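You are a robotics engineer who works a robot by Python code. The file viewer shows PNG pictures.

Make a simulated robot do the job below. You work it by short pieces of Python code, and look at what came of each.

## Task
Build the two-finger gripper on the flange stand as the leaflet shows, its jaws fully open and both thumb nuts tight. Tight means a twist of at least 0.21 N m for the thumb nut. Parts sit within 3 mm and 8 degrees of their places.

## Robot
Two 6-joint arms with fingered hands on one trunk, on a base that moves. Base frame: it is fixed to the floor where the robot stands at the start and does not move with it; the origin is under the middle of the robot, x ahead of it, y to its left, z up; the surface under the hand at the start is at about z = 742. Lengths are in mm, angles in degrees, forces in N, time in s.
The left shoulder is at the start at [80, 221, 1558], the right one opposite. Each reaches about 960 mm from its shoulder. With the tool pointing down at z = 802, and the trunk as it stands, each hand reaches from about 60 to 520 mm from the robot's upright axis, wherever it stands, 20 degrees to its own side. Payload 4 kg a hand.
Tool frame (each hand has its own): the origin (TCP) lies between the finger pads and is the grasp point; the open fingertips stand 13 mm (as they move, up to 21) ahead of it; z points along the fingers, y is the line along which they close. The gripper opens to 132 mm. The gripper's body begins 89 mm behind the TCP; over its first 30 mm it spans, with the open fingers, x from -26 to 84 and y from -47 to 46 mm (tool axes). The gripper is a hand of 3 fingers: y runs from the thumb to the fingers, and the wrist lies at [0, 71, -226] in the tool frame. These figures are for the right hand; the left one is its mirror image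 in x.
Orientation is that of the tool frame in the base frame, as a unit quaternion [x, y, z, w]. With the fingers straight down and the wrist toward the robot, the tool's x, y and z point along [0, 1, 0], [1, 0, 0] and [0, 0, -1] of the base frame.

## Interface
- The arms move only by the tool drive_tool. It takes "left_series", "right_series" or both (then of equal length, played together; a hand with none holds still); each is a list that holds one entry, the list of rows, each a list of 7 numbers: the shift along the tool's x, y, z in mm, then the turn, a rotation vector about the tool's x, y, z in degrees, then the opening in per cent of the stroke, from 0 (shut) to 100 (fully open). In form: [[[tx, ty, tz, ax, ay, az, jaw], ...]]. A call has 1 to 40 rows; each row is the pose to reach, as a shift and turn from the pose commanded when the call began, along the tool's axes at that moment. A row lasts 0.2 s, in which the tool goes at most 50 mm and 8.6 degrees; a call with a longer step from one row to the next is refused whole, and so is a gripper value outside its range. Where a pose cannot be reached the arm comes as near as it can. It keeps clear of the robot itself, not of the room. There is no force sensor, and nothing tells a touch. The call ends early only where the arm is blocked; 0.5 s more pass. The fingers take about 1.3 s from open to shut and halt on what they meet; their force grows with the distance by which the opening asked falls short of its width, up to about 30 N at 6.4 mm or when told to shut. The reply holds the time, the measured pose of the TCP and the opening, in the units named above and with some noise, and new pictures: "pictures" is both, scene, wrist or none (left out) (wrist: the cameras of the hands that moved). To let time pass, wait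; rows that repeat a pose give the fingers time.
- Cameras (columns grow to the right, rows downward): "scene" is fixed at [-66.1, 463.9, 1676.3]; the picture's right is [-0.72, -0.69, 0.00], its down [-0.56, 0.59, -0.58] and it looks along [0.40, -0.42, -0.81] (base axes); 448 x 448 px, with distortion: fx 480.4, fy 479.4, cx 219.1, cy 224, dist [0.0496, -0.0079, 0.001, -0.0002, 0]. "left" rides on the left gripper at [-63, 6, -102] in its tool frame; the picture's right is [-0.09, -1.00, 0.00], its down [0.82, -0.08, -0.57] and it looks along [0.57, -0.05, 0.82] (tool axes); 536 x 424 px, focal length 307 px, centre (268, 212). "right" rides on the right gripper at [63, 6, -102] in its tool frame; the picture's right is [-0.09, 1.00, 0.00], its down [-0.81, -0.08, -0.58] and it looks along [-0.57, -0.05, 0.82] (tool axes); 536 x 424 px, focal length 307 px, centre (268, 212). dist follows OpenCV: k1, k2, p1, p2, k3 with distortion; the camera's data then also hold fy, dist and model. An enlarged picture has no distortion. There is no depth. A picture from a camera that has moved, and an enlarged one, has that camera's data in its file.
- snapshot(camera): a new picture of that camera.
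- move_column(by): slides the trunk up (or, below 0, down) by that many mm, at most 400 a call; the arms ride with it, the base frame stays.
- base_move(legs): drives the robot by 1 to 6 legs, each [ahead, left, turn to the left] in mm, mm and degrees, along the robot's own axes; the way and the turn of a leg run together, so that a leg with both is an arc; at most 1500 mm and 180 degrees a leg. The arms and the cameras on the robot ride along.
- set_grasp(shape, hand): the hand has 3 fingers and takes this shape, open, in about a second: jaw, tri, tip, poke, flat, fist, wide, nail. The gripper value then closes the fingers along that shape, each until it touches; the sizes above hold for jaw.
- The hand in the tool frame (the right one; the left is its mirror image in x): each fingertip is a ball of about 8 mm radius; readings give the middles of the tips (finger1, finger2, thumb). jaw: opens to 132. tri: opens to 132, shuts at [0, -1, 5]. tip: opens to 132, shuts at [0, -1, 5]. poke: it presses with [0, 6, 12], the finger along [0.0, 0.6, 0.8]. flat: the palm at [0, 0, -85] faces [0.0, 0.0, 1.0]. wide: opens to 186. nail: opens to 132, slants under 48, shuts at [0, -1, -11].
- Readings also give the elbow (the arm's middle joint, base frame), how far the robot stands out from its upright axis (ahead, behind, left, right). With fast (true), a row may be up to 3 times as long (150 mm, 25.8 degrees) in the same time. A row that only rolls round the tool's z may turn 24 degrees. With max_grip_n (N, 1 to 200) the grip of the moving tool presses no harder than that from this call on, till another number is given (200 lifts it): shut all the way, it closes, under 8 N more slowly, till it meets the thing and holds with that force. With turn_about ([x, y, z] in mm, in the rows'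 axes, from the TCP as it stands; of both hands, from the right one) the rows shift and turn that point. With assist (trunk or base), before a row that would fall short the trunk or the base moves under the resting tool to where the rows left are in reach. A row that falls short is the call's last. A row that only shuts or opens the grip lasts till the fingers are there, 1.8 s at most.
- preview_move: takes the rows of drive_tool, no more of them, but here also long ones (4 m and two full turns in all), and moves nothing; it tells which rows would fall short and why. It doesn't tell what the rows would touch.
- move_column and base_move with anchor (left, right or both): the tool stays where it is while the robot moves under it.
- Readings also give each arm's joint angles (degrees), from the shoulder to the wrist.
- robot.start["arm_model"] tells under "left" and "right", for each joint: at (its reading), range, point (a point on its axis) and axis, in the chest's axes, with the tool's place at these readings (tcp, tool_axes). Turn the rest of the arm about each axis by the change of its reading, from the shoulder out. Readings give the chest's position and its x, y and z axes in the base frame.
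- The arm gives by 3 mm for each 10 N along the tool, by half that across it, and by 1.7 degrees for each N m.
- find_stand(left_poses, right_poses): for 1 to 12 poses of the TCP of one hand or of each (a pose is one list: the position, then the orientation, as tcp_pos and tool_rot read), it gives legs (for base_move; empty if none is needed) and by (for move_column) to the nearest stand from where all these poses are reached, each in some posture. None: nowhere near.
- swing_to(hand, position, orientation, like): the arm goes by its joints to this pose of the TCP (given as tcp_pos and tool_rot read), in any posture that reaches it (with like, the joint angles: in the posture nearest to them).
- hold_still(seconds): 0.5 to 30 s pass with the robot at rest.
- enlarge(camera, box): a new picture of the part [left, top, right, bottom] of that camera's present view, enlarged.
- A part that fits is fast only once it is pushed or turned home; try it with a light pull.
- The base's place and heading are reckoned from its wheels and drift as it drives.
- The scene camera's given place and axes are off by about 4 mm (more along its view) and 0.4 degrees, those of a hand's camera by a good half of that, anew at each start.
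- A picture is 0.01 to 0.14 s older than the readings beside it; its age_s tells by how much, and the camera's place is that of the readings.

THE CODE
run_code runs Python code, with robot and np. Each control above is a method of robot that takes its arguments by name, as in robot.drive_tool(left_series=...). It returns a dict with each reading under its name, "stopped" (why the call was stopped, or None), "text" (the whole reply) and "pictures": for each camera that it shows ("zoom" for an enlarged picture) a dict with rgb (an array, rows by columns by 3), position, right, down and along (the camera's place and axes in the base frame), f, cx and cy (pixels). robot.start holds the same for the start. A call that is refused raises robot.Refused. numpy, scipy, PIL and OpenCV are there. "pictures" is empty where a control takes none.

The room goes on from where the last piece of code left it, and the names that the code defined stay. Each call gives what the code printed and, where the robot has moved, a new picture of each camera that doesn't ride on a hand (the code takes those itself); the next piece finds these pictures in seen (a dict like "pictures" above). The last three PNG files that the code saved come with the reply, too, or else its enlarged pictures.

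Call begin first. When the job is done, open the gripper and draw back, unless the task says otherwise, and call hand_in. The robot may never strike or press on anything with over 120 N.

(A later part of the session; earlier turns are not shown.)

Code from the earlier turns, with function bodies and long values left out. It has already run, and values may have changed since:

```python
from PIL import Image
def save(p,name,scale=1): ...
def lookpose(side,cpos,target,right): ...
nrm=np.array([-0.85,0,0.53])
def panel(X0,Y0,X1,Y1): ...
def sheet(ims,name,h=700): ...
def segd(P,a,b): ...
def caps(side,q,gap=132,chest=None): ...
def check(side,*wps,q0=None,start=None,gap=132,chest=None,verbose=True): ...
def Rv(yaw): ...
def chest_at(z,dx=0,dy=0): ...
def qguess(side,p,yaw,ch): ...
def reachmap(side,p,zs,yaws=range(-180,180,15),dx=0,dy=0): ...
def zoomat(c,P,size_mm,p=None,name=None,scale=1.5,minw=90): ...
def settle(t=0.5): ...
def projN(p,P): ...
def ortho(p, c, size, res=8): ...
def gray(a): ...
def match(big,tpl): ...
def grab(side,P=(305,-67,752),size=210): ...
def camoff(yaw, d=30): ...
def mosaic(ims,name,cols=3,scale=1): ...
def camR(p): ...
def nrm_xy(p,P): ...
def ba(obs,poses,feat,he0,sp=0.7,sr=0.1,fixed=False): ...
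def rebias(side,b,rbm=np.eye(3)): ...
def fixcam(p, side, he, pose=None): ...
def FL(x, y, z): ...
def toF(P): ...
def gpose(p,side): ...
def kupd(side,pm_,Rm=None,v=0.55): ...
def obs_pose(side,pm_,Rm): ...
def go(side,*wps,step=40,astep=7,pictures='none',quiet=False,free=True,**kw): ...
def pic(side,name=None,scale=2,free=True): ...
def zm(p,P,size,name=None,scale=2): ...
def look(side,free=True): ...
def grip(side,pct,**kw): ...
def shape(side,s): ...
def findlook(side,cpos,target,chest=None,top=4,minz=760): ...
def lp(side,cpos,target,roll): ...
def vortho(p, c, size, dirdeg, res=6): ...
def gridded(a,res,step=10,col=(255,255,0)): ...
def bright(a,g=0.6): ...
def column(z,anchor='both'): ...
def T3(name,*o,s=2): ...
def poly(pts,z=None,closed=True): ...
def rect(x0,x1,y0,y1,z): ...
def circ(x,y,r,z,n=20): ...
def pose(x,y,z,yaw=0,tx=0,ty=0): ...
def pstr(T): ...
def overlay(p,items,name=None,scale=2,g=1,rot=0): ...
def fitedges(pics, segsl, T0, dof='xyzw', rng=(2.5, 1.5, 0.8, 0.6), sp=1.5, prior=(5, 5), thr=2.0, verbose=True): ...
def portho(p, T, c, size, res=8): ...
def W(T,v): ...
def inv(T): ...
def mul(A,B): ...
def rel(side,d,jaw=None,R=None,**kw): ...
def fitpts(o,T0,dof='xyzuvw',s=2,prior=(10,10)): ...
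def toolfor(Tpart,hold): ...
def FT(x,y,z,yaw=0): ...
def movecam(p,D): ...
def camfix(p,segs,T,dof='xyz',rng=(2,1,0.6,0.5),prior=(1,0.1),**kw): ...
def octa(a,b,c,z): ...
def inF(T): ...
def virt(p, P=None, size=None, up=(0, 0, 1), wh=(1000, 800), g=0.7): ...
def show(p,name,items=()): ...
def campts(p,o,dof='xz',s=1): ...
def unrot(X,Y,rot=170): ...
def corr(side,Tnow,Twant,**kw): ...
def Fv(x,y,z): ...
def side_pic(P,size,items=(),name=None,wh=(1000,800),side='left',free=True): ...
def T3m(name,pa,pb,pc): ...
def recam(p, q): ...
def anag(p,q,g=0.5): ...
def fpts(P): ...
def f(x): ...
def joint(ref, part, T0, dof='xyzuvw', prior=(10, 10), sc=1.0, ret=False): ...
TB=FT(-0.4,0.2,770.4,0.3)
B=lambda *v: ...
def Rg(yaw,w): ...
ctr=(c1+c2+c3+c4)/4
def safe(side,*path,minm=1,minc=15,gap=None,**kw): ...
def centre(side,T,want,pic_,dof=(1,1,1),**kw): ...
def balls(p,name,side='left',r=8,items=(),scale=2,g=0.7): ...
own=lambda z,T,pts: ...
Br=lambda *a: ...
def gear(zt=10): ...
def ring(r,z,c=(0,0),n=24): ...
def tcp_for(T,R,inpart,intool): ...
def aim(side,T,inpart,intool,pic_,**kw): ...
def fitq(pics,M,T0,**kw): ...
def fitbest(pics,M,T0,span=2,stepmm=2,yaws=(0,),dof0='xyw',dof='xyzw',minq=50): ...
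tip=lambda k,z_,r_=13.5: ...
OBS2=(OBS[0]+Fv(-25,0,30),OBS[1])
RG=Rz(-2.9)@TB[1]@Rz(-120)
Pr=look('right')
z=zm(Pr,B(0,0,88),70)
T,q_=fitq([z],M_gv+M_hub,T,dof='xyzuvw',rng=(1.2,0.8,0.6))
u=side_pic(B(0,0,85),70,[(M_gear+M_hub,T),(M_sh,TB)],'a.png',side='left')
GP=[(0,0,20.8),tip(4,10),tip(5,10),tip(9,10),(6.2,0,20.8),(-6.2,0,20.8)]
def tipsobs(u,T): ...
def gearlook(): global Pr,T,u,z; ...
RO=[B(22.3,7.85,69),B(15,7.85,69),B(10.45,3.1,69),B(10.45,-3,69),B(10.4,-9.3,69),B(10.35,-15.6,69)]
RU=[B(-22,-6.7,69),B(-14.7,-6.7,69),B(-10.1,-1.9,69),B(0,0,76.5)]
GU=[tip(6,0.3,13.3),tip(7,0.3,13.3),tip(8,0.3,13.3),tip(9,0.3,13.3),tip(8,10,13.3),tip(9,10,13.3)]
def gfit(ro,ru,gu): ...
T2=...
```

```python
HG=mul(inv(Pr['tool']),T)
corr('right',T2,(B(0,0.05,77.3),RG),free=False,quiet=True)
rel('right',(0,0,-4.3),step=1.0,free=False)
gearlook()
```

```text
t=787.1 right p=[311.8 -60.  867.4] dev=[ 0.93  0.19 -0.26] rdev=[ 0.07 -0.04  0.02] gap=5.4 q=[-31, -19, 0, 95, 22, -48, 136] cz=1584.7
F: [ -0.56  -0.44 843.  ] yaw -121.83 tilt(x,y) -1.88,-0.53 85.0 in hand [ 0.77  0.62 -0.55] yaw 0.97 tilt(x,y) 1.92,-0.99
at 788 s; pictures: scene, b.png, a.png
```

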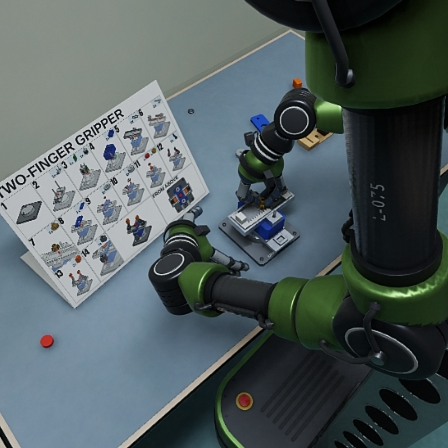

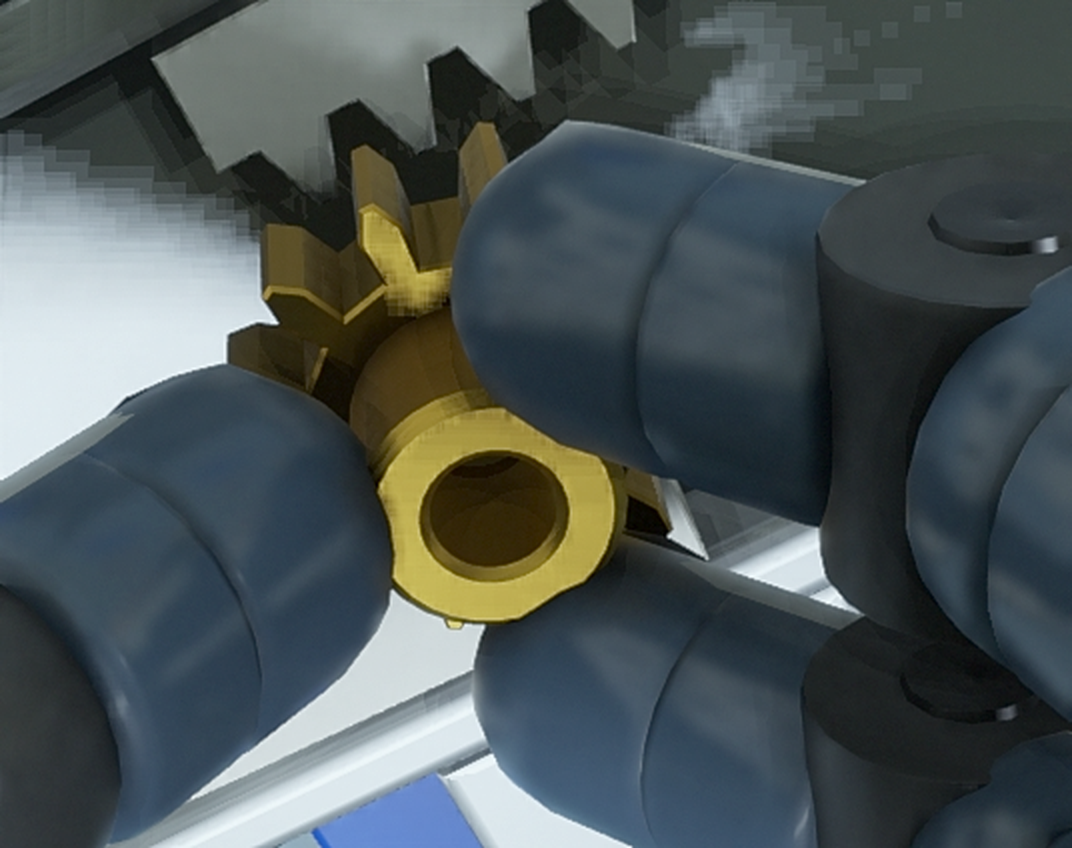

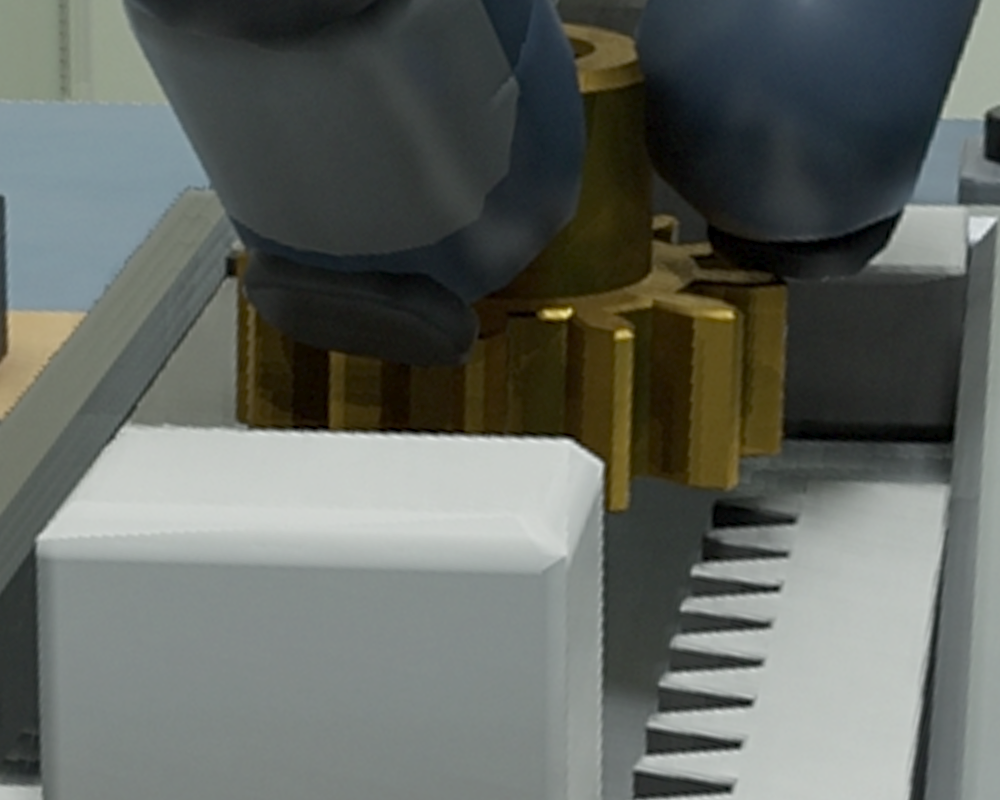

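```python
T2=gfit([(152,60),(219,175),(326,199),(423,152),(522,100),(622,49)],[(948,488),(806,481),(713,502),None],[None,None,(617,510),(730,488),(622,330),(728,311)])
HG=mul(inv(Pr['tool']),T)
corr('right',T2,(B(0,0.1,70.5),RG),free=False,quiet=True)
gearlook()
```

```text
F: [ -0.49   0.26 842.48] yaw -121.88 tilt(x,y) -2.16,-0.86 | cams [[-0.0, 0.8, -0.7], [0.5, 1.5, -1.0]] | res [0.1, 0.1, 0.3, 0.0, 0.0, 0.1, 0.1, 0.1, 0.1, 0.0, 0.0, 0.1, 0.1, 0.0, 0.0, 0.3, 0.2, 0.4, 0.5]
[-0.09  0.06 72.08] yaw -122.18 tilt(x,y) -2.17,-0.85
F: [ -0.41   0.05 840.52] yaw -122.59 tilt(x,y) 0.22,0.17 85.0 in hand [0.01 0.02 0.06] yaw -0.20 tilt(x,y) 0.01,-0.01
at 790 s; pictures: scene, b.png, a.png
```

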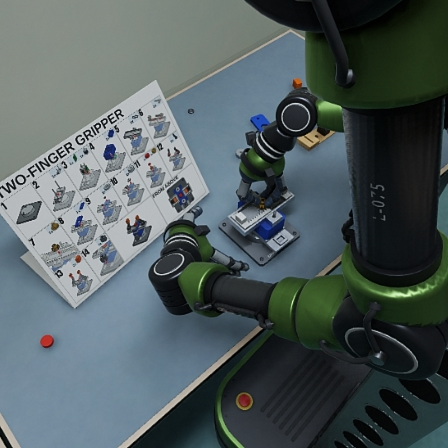

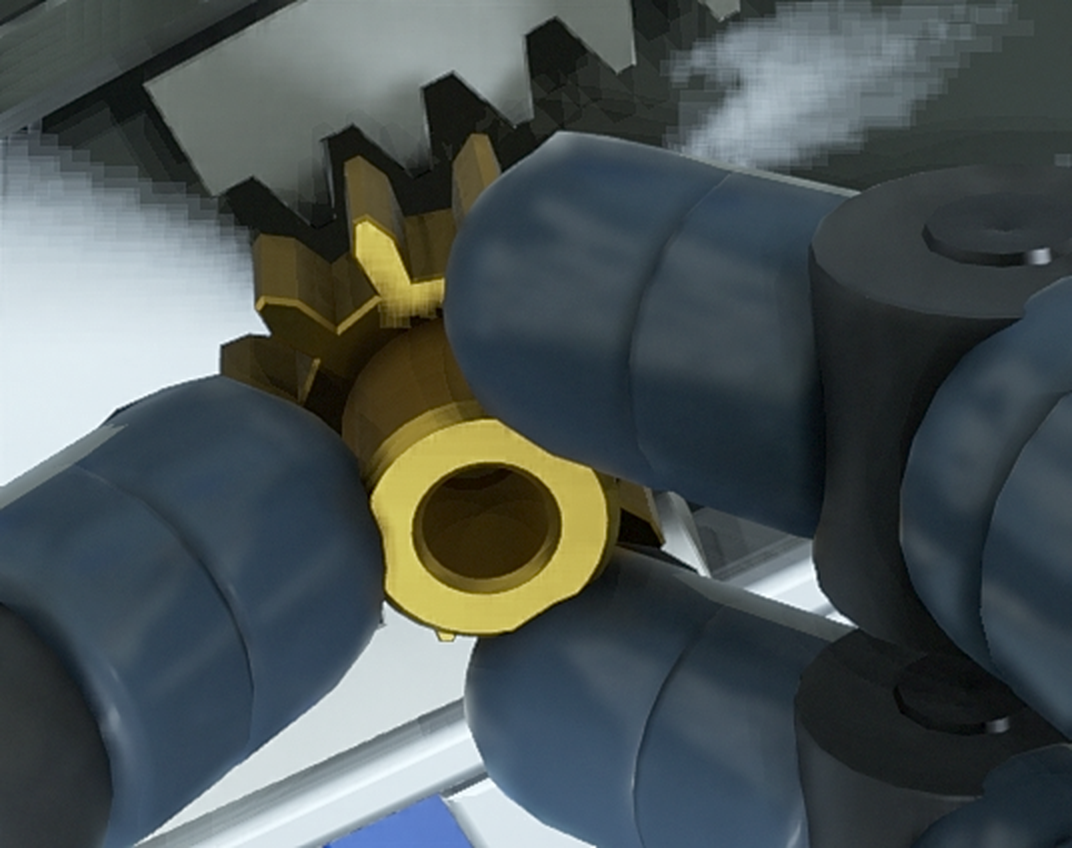

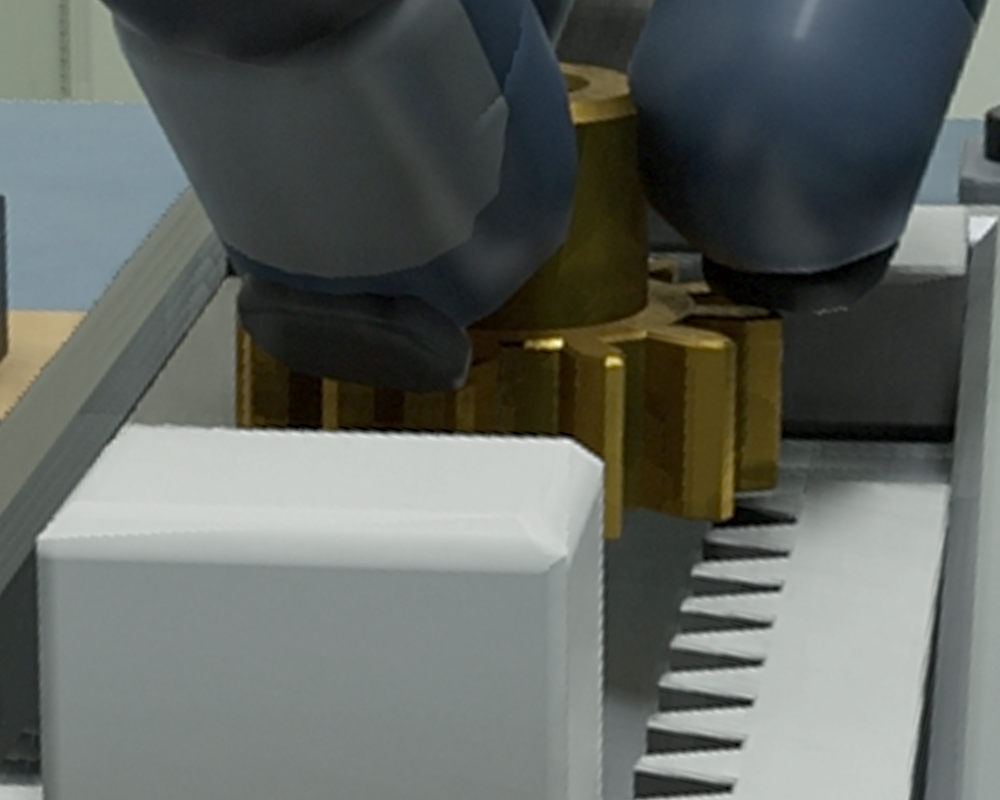

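```python
rel('right',(0,0,-4),step=0.8,free=False)
gearlook()
```

```text
t=791.1 right p=[311.8 -61.3 862. ] dev=[ 0.5  -0.16 -0.22] rdev=[-0.01 -0.06  0.02] gap=6.1 q=[-29, -19, 0, 94, 26, -47, 132] cz=1584.7
F: [ -0.5   -1.16 837.62] yaw -124.00 tilt(x,y) 2.95,1.57 90.0 in hand [-0.42 -0.89 -0.  ] yaw -1.54 tilt(x,y) -2.58,1.51
at 792 s; pictures: scene, b.png, a.png
```

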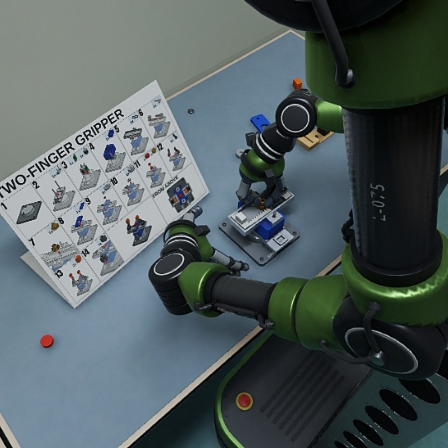

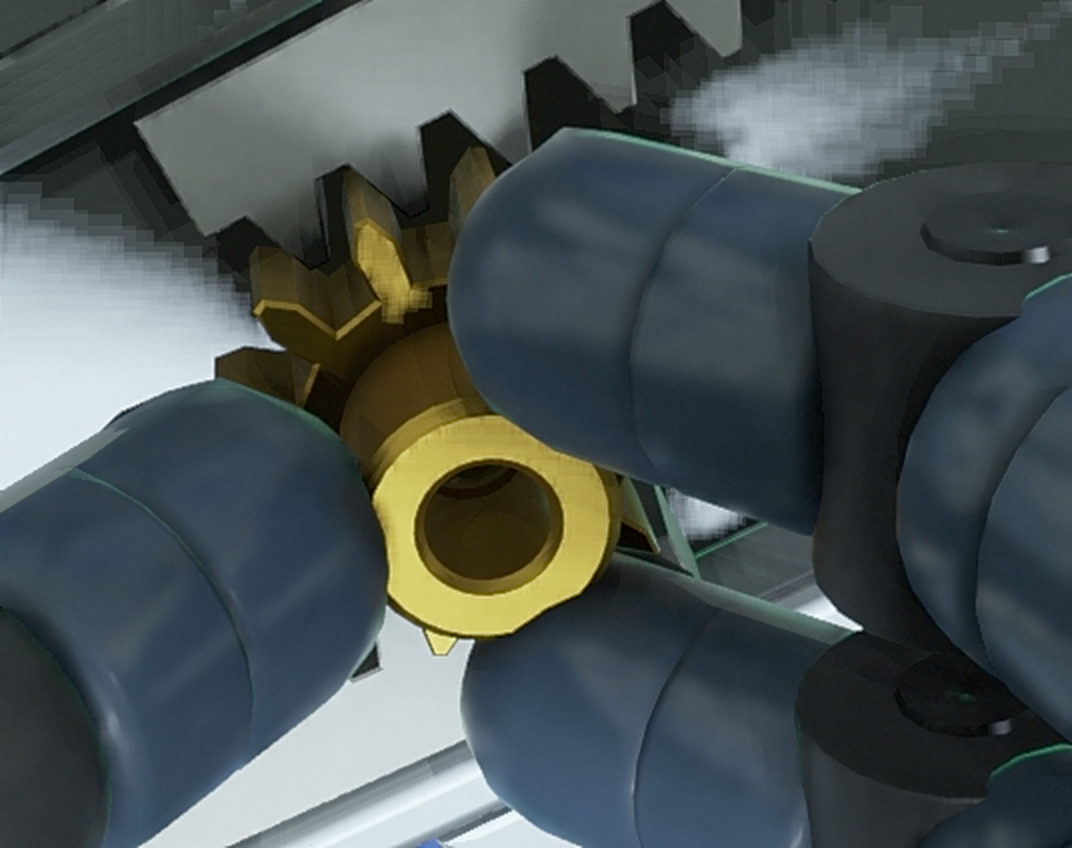

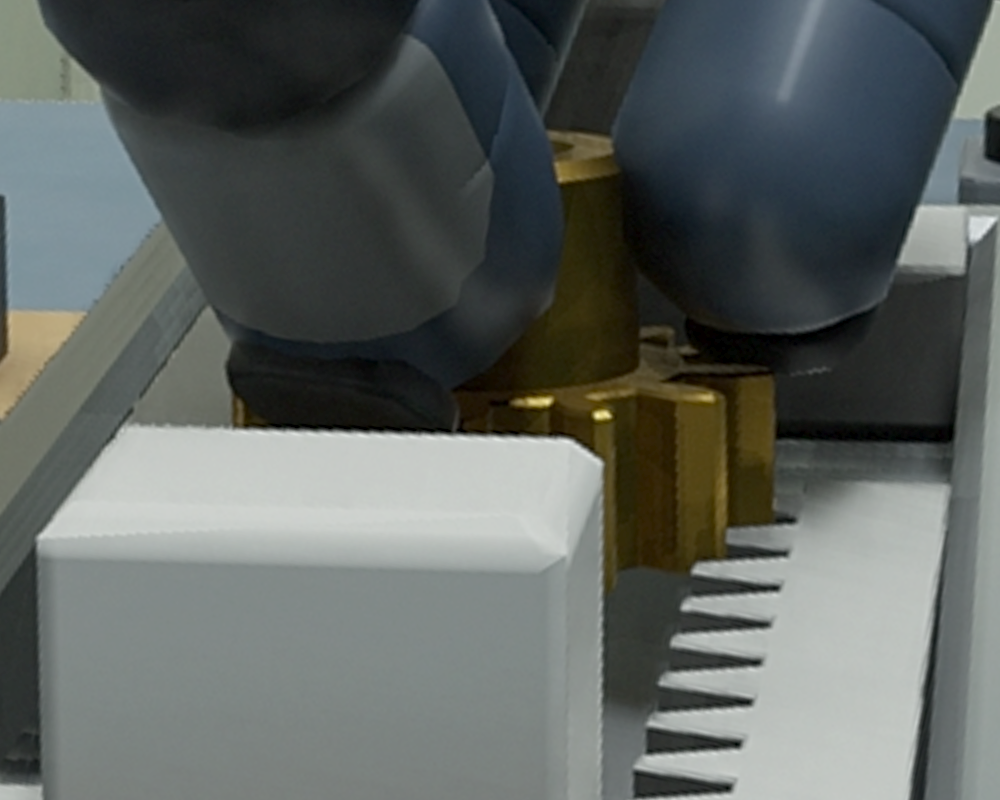

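```python
rel('right',Fv(-0.3,0.7,-0.5),free=False,quiet=True)
rel('right',(0,0,-4),step=0.8,free=False)
gearlook()
```

```text
t=793.9 right p=[311.8 -59.4 858.6] dev=[0.74 1.02 0.88] rdev=[-0.04 -0.18  0.02] gap=6.2 q=[-29, -19, 0, 93, 26, -46, 132] cz=1584.7
F: [  1.15   1.13 833.12] yaw -123.11 tilt(x,y) 2.13,1.23 87.0 in hand [-0.24 -0.38  0.55] yaw -0.65 tilt(x,y) -1.88,0.91
at 795 s; pictures: scene, b.png, a.png
```

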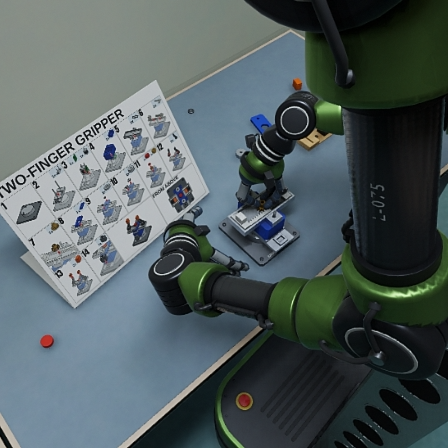

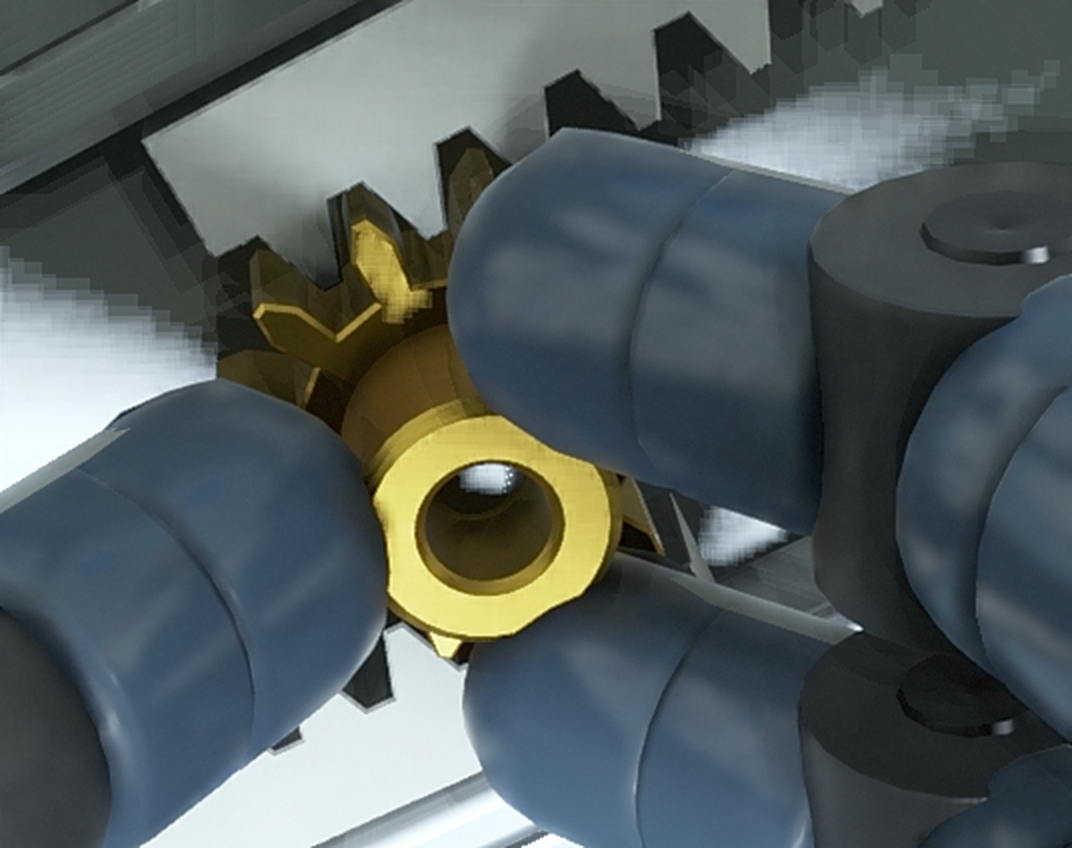

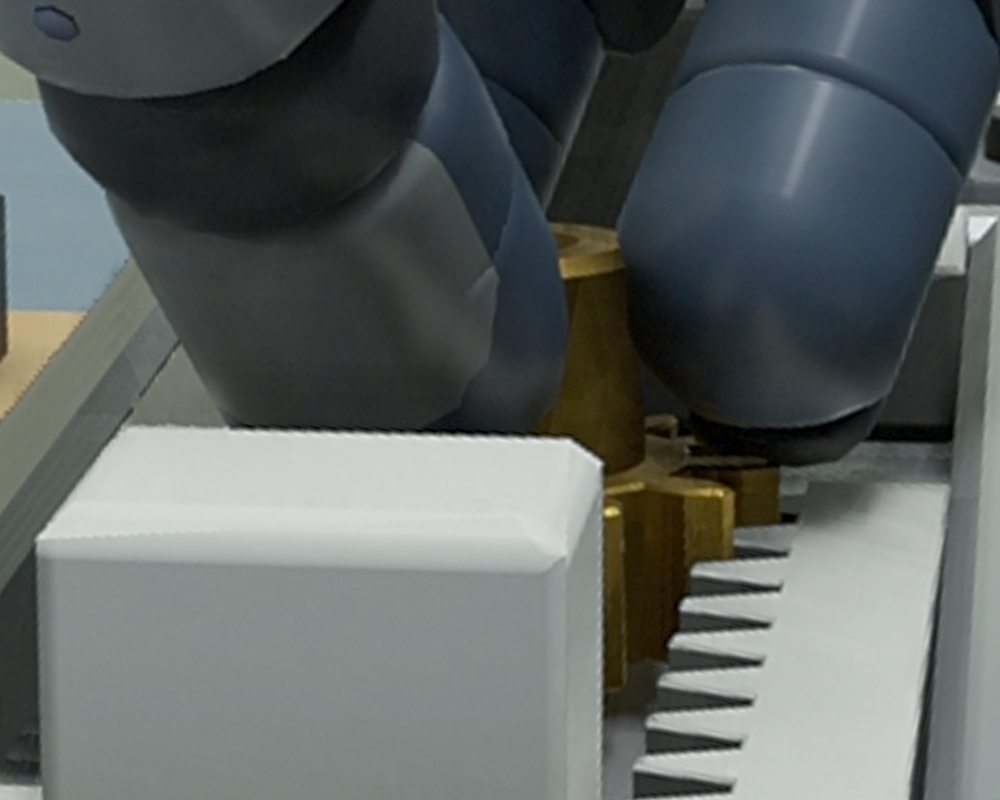

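```python
rel('right',(0,0,-1),free=False,quiet=True)
grip('right',16)
rel('right',(0,0,45),step=6,free=False)
u=side_pic(B(0,0,76),50,[],'a.png',side='left')
TOPR=lookpose('right',B(0,0,245),B(-25,0,70),Fv(0,-1,0))
safe('right',(B(-5,0,135),Rv(-100),100),TOPR)
Pr=look('right'); z=zm(Pr,B(0,0,69),70)
im=portho(z,TB,(0,0,69),64,res=14); Image.fromarray(gridded(bright(im,0.7),14,5)).save('b.png'); save(Pr,'c.png',2)
```

```text
grip 16 gap 20.7 [[12.6, 18.9, 5.0], [-11.6, 18.2, 5.6], [-0.2, -18.8, 3.9]] 
t=799.0 right p=[311.3 -59.9 901.7] dev=[ 0.24  0.52 -0.02] rdev=[-0.04 -0.17  0.13] gap=21.7 q=[-29, -21, 0, 102, 23, -53, 136] cz=1584.7
t=801.6 right p=[299.7 -62.9 896.1] dev=[-1.33  0.27  0.32] rdev=[-0.16  0.01  0.17] gap=130.9 q=[-39, -31, 0, 103, 29, -32, 99] cz=1584.3
at 802 s; pictures: scene, a.png, b.png, c.png
```

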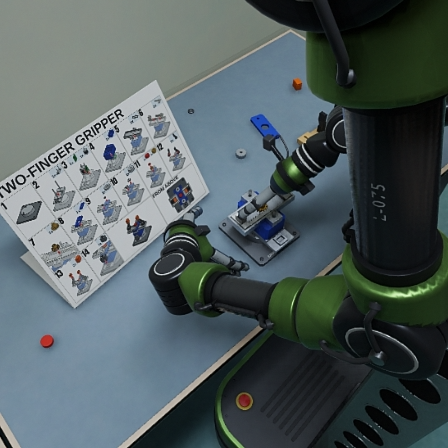

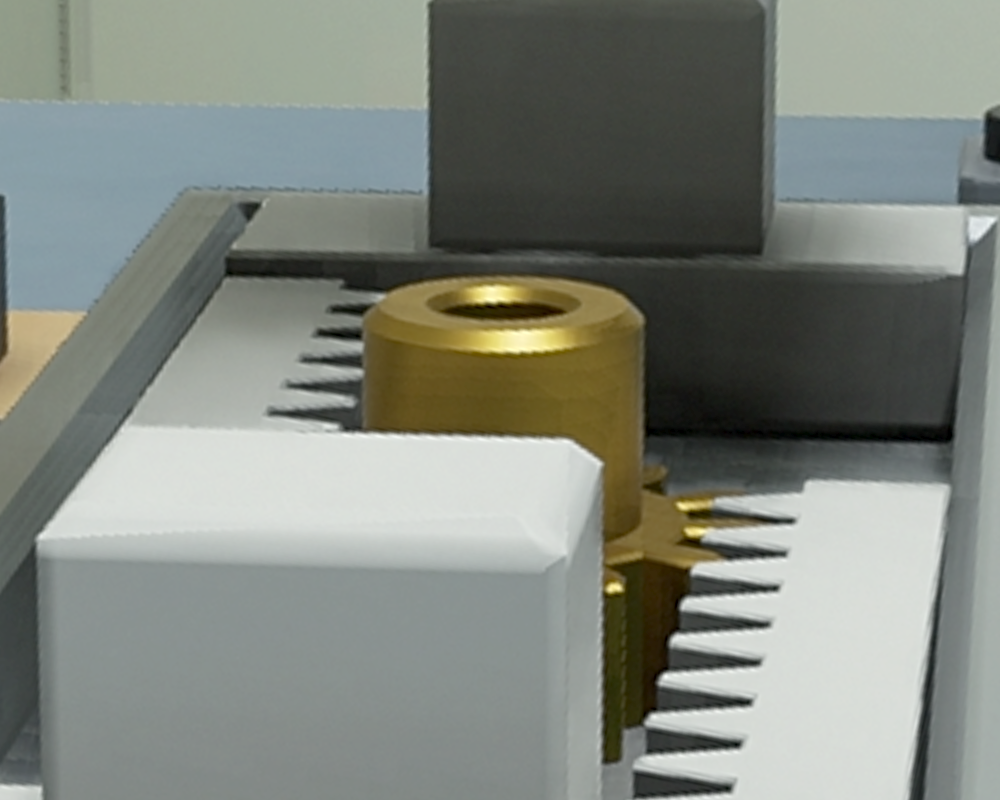

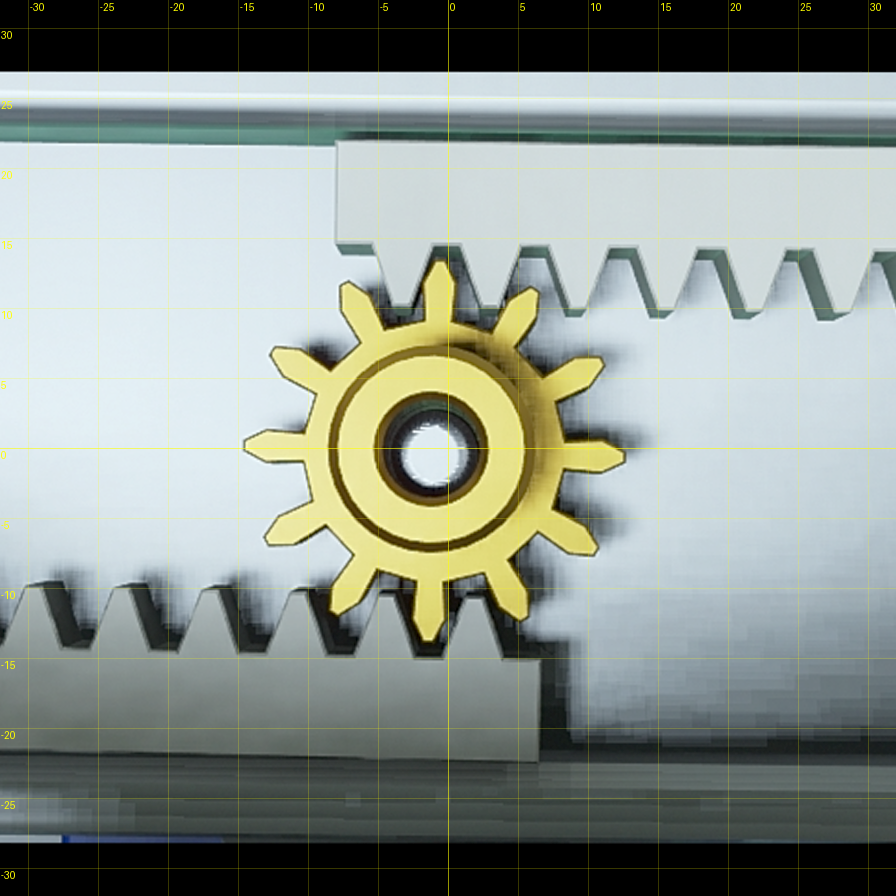

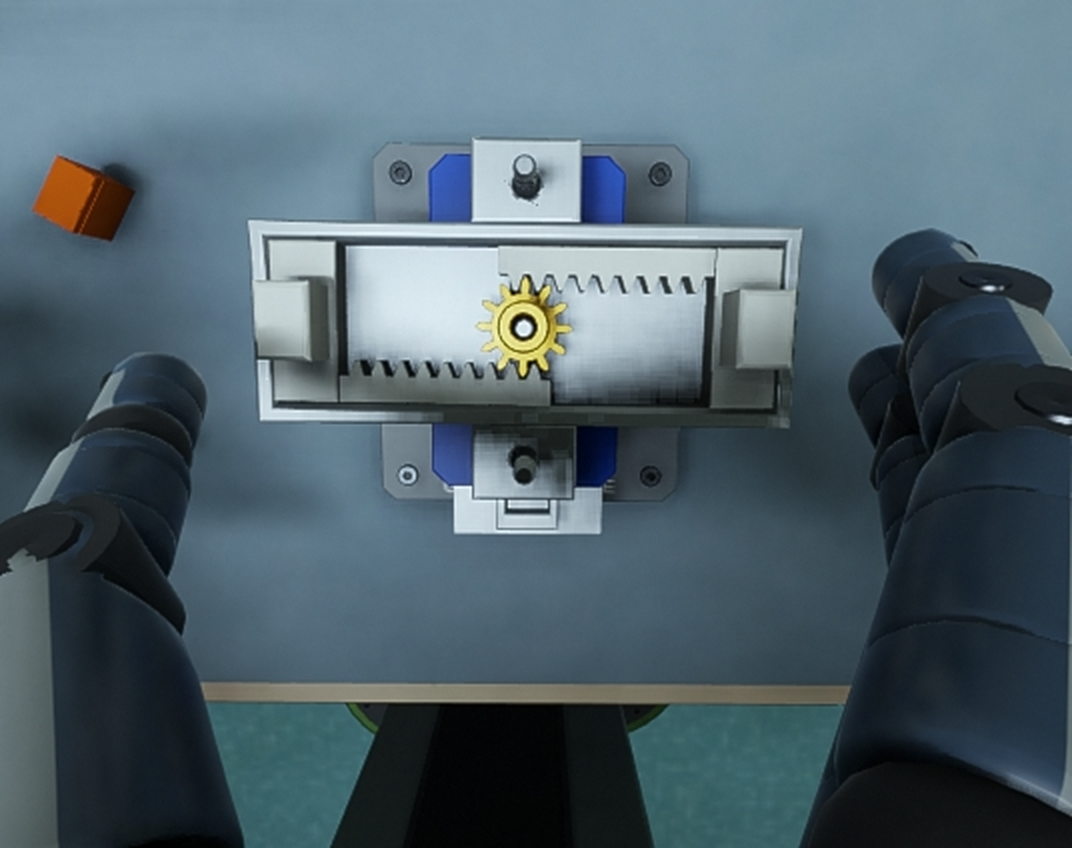

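```python
print(ctr,nrm)
res=findlook('right',np.array([330,-10,1010.]),np.array([530,60,850.]))
```

```text
[ 672.29 -411.84  755.6 ] [-0.85  0.    0.53]
  roll,margin,lowz,leaf,q,tcp (0, 24, 887, 101, [-33, -13, 0, 62, 140, -43, -64], [424.0, 23.0, 943.0])
  roll,margin,lowz,leaf,q,tcp (30, 0, 872, 108, [-53, -8, 0, 53, -164, -53, -84], [425.0, 20.0, 943.0])
  roll,margin,lowz,leaf,q,tcp (45, 19, 875, 112, [-60, -5, 0, 51, -145, -61, -85], [425.0, 18.0, 942.0])
  roll,margin,lowz,leaf,q,tcp (60, 34, 868, 117, [-64, -2, 0, 51, -130, -68, -85], [424.0, 17.0, 941.0])
  roll,margin,lowz,leaf,q,tcp (75, 40, 862, 120, [-67, 0, 0, 53, -117, -73, -82], [424.0, 16.0, 940.0])
  roll,margin,lowz,leaf,q,tcp (90, 37, 860, 114, [-67, 1, 0, 56, -106, -78, -80], [423.0, 15.0, 938.0])
  roll,margin,lowz,leaf,q,tcp (105, 33, 859, 110, [-66, 2, 0, 61, -95, -82, -77], [422.0, 15.0, 937.0])
  roll,margin,lowz,leaf,q,tcp (120, 30, 862, 106, [-64, 2, 0, 66, -85, -85, -73], [421.0, 15.0, 935.0])
  roll,margin,lowz,leaf,q,tcp (135, 28, 870, 103, [-62, 2, 0, 71, -75, -87, -70], [419.0, 16.0, 934.0])
  roll,margin,lowz,leaf,q,tcp (150, 26, 880, 103, [-58, 2, 0, 77, -65, -89, -66], [418.0, 17.0, 933.0])
  roll,margin,lowz,leaf,q,tcp (165, 25, 893, 103, [-54, 1, 0, 82, -55, -90, -62], [417.0, 18.0, 932.0])
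  roll,margin,lowz,leaf,q,tcp (180, 24, 908, 106, [-49, 0, 0, 86, -44, -91, -57], [416.0, 20.0, 932.0])
  roll,margin,lowz,leaf,q,tcp (195, 25, 907, 109, [-44, -2, 0, 89, -34, -90, -53], [416.0, 22.0, 932.0])
  roll,margin,lowz,leaf,q,tcp (210, 27, 893, 113, [-39, -4, 0, 92, -22, -88, -48], [416.0, 23.0, 933.0])
  roll,margin,lowz,leaf,q,tcp (225, 29, 881, 118, [-33, -5, 0, 93, -11, -86, -44], [416.0, 25.0, 934.0])
  roll,margin,lowz,leaf,q,tcp (240, 33, 872, 124, [-28, -7, 0, 93, 1, -82, -40], [416.0, 26.0, 935.0])
  roll,margin,lowz,leaf,q,tcp (255, 38, 866, 121, [-23, -9, 0, 92, 12, -77, -38], [417.0, 27.0, 936.0])
  roll,margin,lowz,leaf,q,tcp (270, 43, 864, 116, [-19, -11, 0, 90, 24, -72, -36], [418.0, 28.0, 937.0])
  roll,margin,lowz,leaf,q,tcp (285, 48, 865, 110, [-16, -12, 0, 86, 37, -67, -36], [419.0, 28.0, 939.0])
  roll,margin,lowz,leaf,q,tcp (300, 53, 868, 106, [-14, -13, 0, 82, 51, -61, -36], [420.0, 28.0, 940.0])
  roll,margin,lowz,leaf,q,tcp (315, 52, 876, 102, [-15, -14, 0, 77, 67, -56, -39], [421.0, 28.0, 942.0])
  roll,margin,lowz,leaf,q,tcp (330, 52, 888, 100, [-18, -14, 0, 72, 87, -50, -43], [422.0, 26.0, 943.0])
  roll,margin,lowz,leaf,q,tcp (345, 52, 900, 100, [-24, -14, 0, 67, 111, -45, -51], [423.0, 25.0, 943.0])
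at 802 s; pictures: none, as the robot has not moved
```

```python
ims=[]
for (cx_,cy_) in [(80,232),(108,208),(133,190),(156,170),(178,152),(80,278),(110,256),(141,230),(181,195)]:
    p_=robot.enlarge(camera='scene',box=[cx_-30,cy_-30,cx_+30,cy_+30])['pictures']['zoom']; ims.append(p_['rgb'])
mosaic(ims[:4],'a.png',cols=2,scale=1.2); mosaic(ims[4:8],'b.png',cols=2,scale=1.2); mosaic(ims[8:],'c.png',cols=1,scale=1.6)
```

```text
at 802 s; pictures: a.png, b.png, c.png
```

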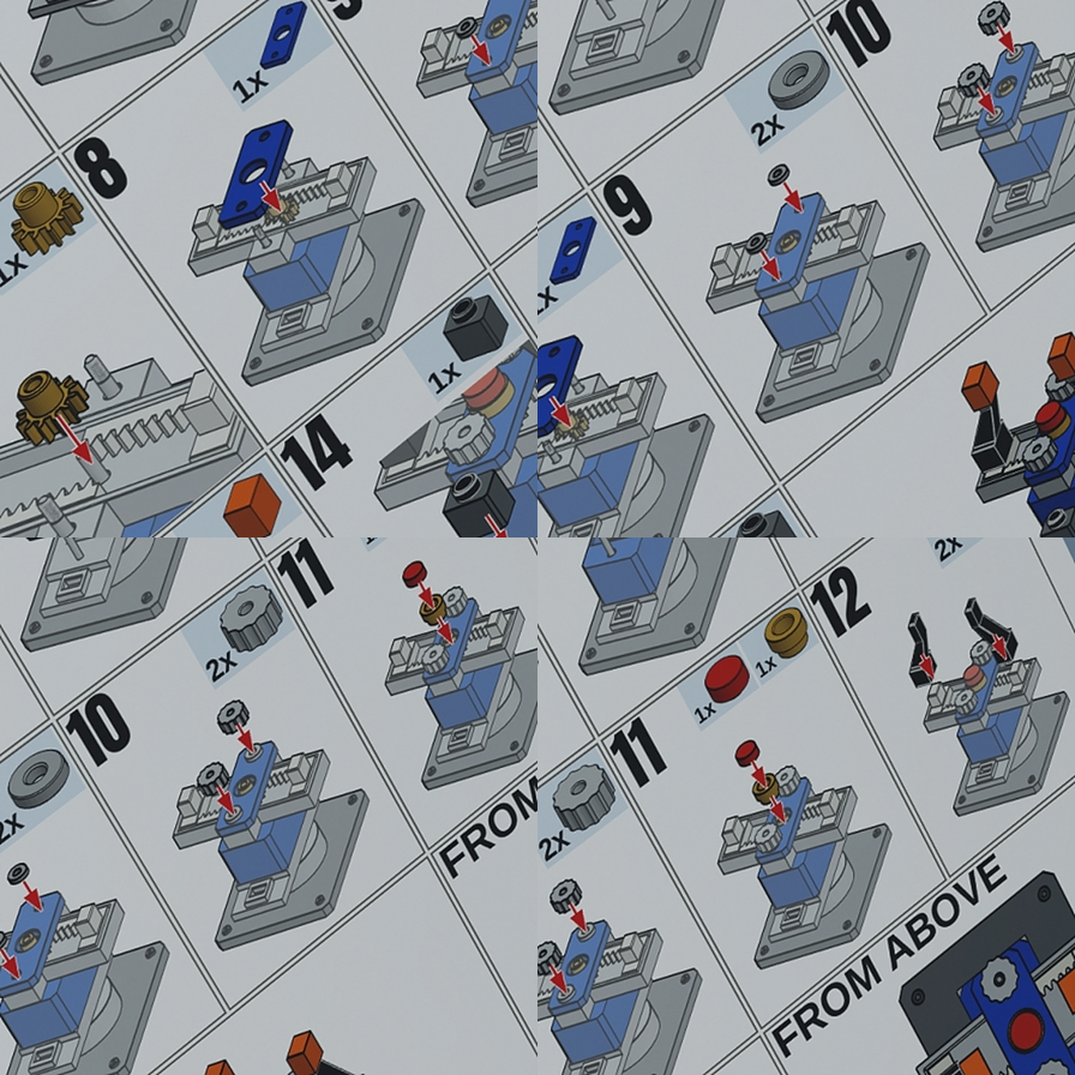

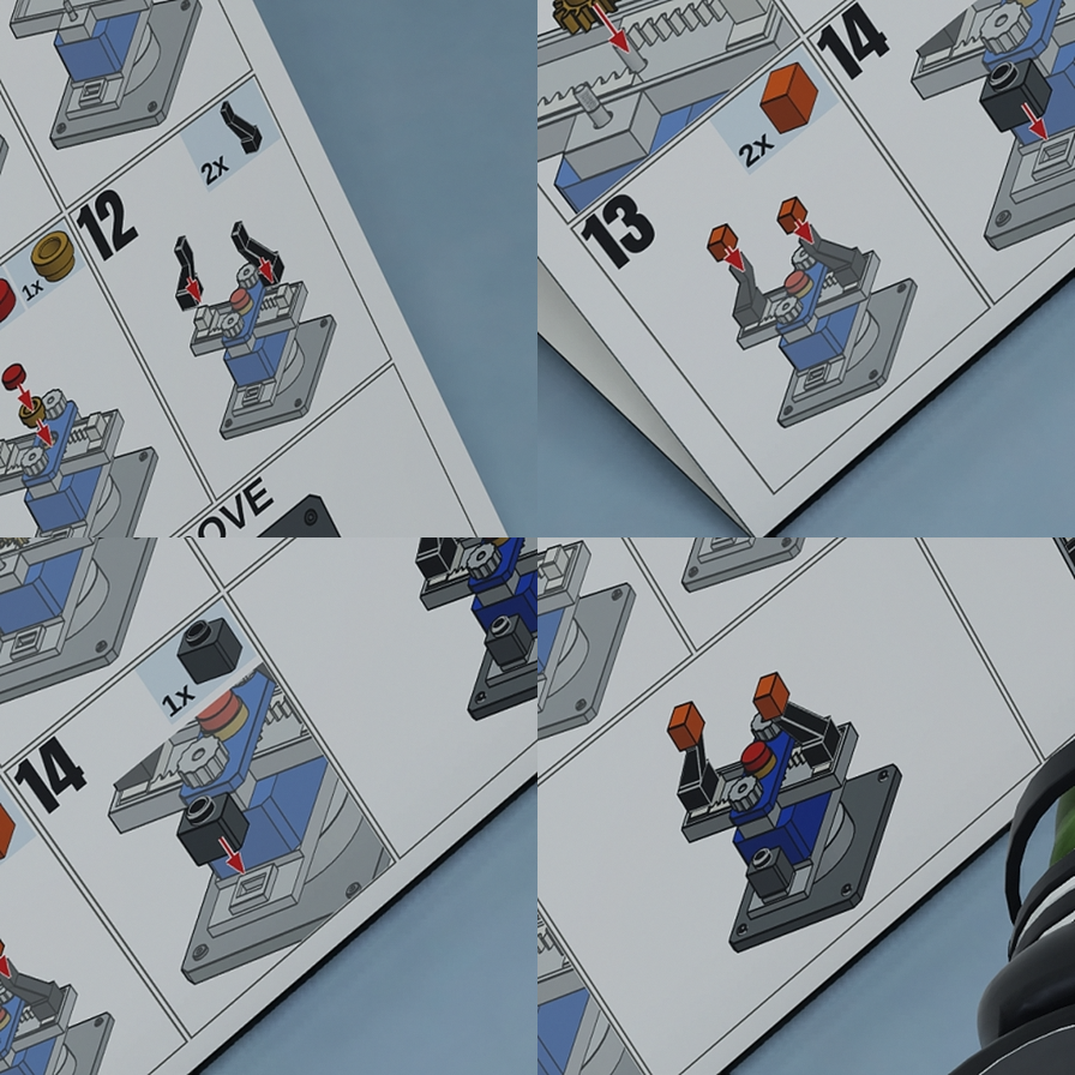

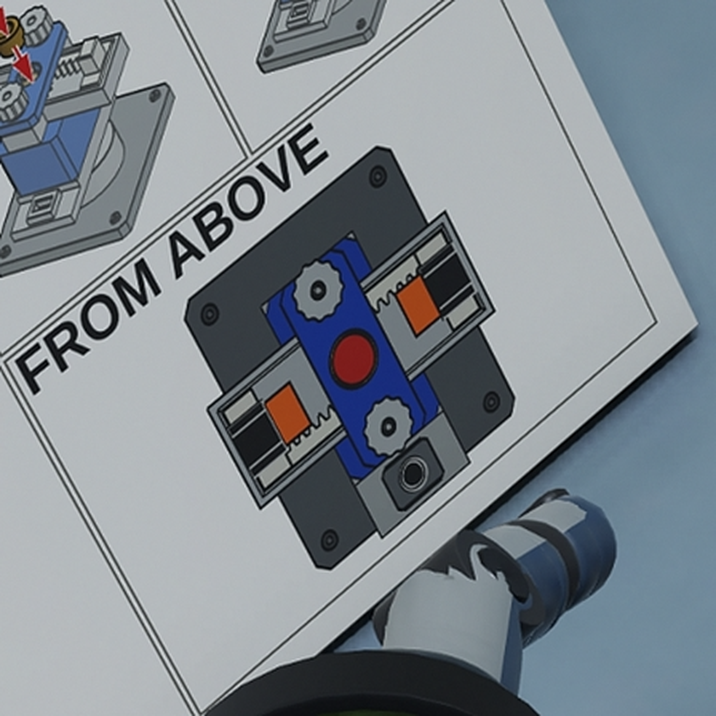

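```python
for nm,P_ in [('cover',(528,-338,742)),('nut1',(512,-222,760)),('washer2',(726,-247,742)),('pad2',(575,-540,765))]:
    print(nm); reachmap('right',np.array(P_,float),[1585,1530,1480,1420,1360,1300])
for cz in (1480,1420,1360): check('left',OBS2,chest=chest_at(cz))
```

```text
cover
  z1585: |                        |
  z1530: |OOOO               OOOOj|
  z1480: |OOOOOOOO       OOOOOOOOj|
  z1420: |OOOOOOOOOOOOOOOOOOOOOOOj|
  z1360: |OOOOOOOOjjjjjjjOOOOOOOOj|
  z1300: |OOOOOOOjjjjjjjjjOOOOOOOj|
nut1
  z1585: |jOOO                 OOO|
  z1530: |jOOOOOOO         OOOOOOO|
  z1480: |jOOOOOOOOOOOOOOOOOOOOOOO|
  z1420: |jOOOOOOOOOjjjjjOOOOOOOOO|
  z1360: |jOOOOOOOjjjjjjjjjOOOOOOO|
  z1300: |jOOOOOOjjjjjjjjjjjOOOOOO|
washer2
  z1585: |                        |
  z1530: |                        |
  z1480: |                        |
  z1420: |                        |
  z1360: |jOOO                 OOO|
  z1300: |jOOOOO             OOOOO|
pad2
  z1585: |                        |
  z1530: |                        |
  z1480: |                     OjO|
  z1420: |OOO              OOOOOjO|
  z1360: |OOOOOO         OOOOOOOjO|
  z1300: |OOOOOOOO     OOOOOOOOOjO|
  wp [300.81  86.29 877.62] q [12, -33, 0, 109, 70, -55, 135] margin 33 leaf 148 err 0.0
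  wp [300.81  86.29 877.62] q [12, -36, 0, 121, 64, -58, 145] margin 26 leaf 148 err 0.0
  wp [300.81  86.29 877.62] q [12, -37, 0, 131, 60, -63, 154] margin 16 leaf 148 err 0.0
at 802 s; pictures: none, as the robot has not moved
```

```python
for P_,yw_ in [((330,150,900),100),((360,120,880),110),((330,200,880),120)]:
    print(P_,yw_)
    for cz in (1585,1480,1420,1360,1300): check('left',(P_,Rv(yw_)),chest=chest_at(cz))
```

```text
(330, 150, 900) 100
  wp [330. 150. 900.] q [0, -20, 0, 100, 41, -76, 92] margin 39 leaf 152 err 0.0
  wp [330. 150. 900.] q [-1, -22, 0, 119, 39, -89, 103] margin 26 leaf 152 err 0.0
  wp [330. 150. 900.] q [-1, -21, 0, 129, 40, -97, 110] margin 18 leaf 152 err 0.0
  wp [330. 150. 900.] q [-1, -17, 0, 137, 41, -106, 117] margin 9 leaf 152 err 0.0
  wp [330. 150. 900.] q [-1, -12, 0, 144, 44, -115, 126] margin -0 leaf 152 err 0.0
(360, 120, 880) 110
  wp [360. 120. 880.] q [-8, -16, 0, 94, 40, -63, 104] margin 42 leaf 131 err 0.0
  wp [360. 120. 880.] q [-8, -19, 0, 114, 36, -77, 115] margin 33 leaf 131 err 0.0
  wp [360. 120. 880.] q [-8, -18, 0, 123, 35, -85, 121] margin 24 leaf 131 err 0.0
  wp [360. 120. 880.] q [-8, -15, 0, 131, 35, -94, 127] margin 15 leaf 131 err 0.0
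  wp [360. 120. 880.] q [-8, -11, 0, 139, 36, -104, 134] margin 6 leaf 131 err 0.0
(330, 200, 880) 120
  wp [330. 200. 880.] q [10, -22, 0, 98, 41, -67, 96] margin 41 leaf 145 err 0.0
  wp [330. 200. 880.] q [10, -25, 0, 118, 38, -80, 107] margin 29 leaf 145 err 0.0
  wp [330. 200. 880.] q [10, -24, 0, 128, 37, -88, 114] margin 19 leaf 145 err 0.0
  wp [330. 200. 880.] q [10, -22, 0, 137, 37, -97, 120] margin 10 leaf 145 err 0.0
  wp [330. 200. 880.] q [10, -17, 0, 144, 39, -107, 128] margin 3 leaf 145 err 0.0
at 802 s; pictures: none, as the robot has not moved
```

```python
PARKL=(np.array([350,150,900.]),Rv(110))
safe('left',(OBS2[0]+[15,30,30],OBS2[1]),PARKL)
safe('right',(B(0,-20,150),Rv(-100)),((400,-260,915),Rv(-107)))
column(1460)
safe('right',((520,-335,860),Rv(-107)),((528,-338,820),Rv(-107)))
Pr=look('right'); z1=zm(Pr,np.array([528,-338,747.]),150,'b.png'); save(Pr,'a.png',2)
```

```text
!! None ["left hand out of reach, approached as far as the arm can: row 2 (row 2: the arm would meet the robot's body; short by 6.0 mm and 0.0 degrees)"]
t=803.0 left p=[313.2 113.6 904.7] dev=[-36.8 -36.4   4.7] rdev=[-40.99  18.1   51.42] gap=130.2 q=[21, -26, 0, 91, 75, -59, 120] cz=1584.3
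Traceback (most recent call last):
  File "code199", line 2, in <module>
    safe('left',(OBS2[0]+[15,30,30],OBS2[1]),PARKL)
    ~~~~^^^^^^^^^^^^^^^^^^^^^^^^^^^^^^^^^^^^^^^^^^^
  File "code116", line 17, in safe
    if r.get('odd'): raise RuntimeError('move ended early')
                     ^^^^^^^^^^^^^^^^^^^^^^^^^^^^^^^^^^^^^^
RuntimeError: move ended early
at 803 s; pictures: scene
```

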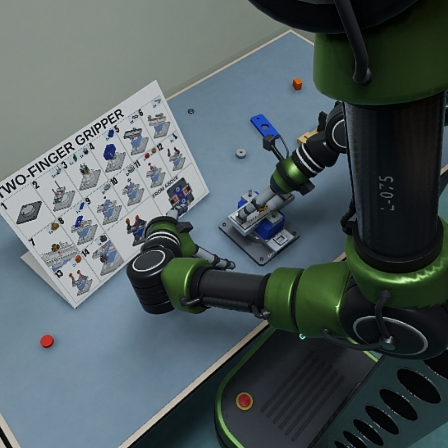

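```python
safe('left',PARKL)
safe('right',(B(0,-20,150),Rv(-100)),((400,-260,915),Rv(-107)))
column(1460)
safe('right',((520,-335,860),Rv(-107)),((528,-338,820),Rv(-107)))
Pr=look('right'); z1=zm(Pr,np.array([528,-338,747.]),150,'b.png'); save(Pr,'a.png',2)
```

```text
t=805.6 left p=[350.  151.4 900.2] dev=[0.  1.4 0.2] rdev=[0.11 0.02 0.04] gap=130.2 q=[-1, -19, 0, 100, 40, -70, 100] cz=1584.3
t=808.4 right p=[ 399.  -260.9  915.5] dev=[-1.  -0.9  0.5] rdev=[ 0.26  0.19 -0.02] gap=130.9 q=[20, -9, 0, 94, 40, -88, 85] cz=1584.8
column [2.5, 0.7, 1463.2] None []
t=811.5 left p=[350.9 152.  900.9] dev=[0.9 2.  0.9] rdev=[0.09 0.13 0.15] gap=130.2 q=[-1, -21, 0, 122, 37, -85, 113] cz=1463.2
t=811.5 right p=[ 399.5 -261.1  915.2] dev=[-0.5 -1.1  0.2] rdev=[ 0.13  0.1  -0.14] gap=130.9 q=[20, -9, 0, 115, 42, -104, 98] cz=1463.2
t=813.3 right p=[ 528.  -335.7  818.2] dev=[ 0.   2.3 -1.8] rdev=[ 0.15  0.21 -0.02] gap=130.9 q=[23, 14, 0, 72, 40, -91, 83] cz=1463.7
at 814 s; pictures: scene, b.png, a.png
```

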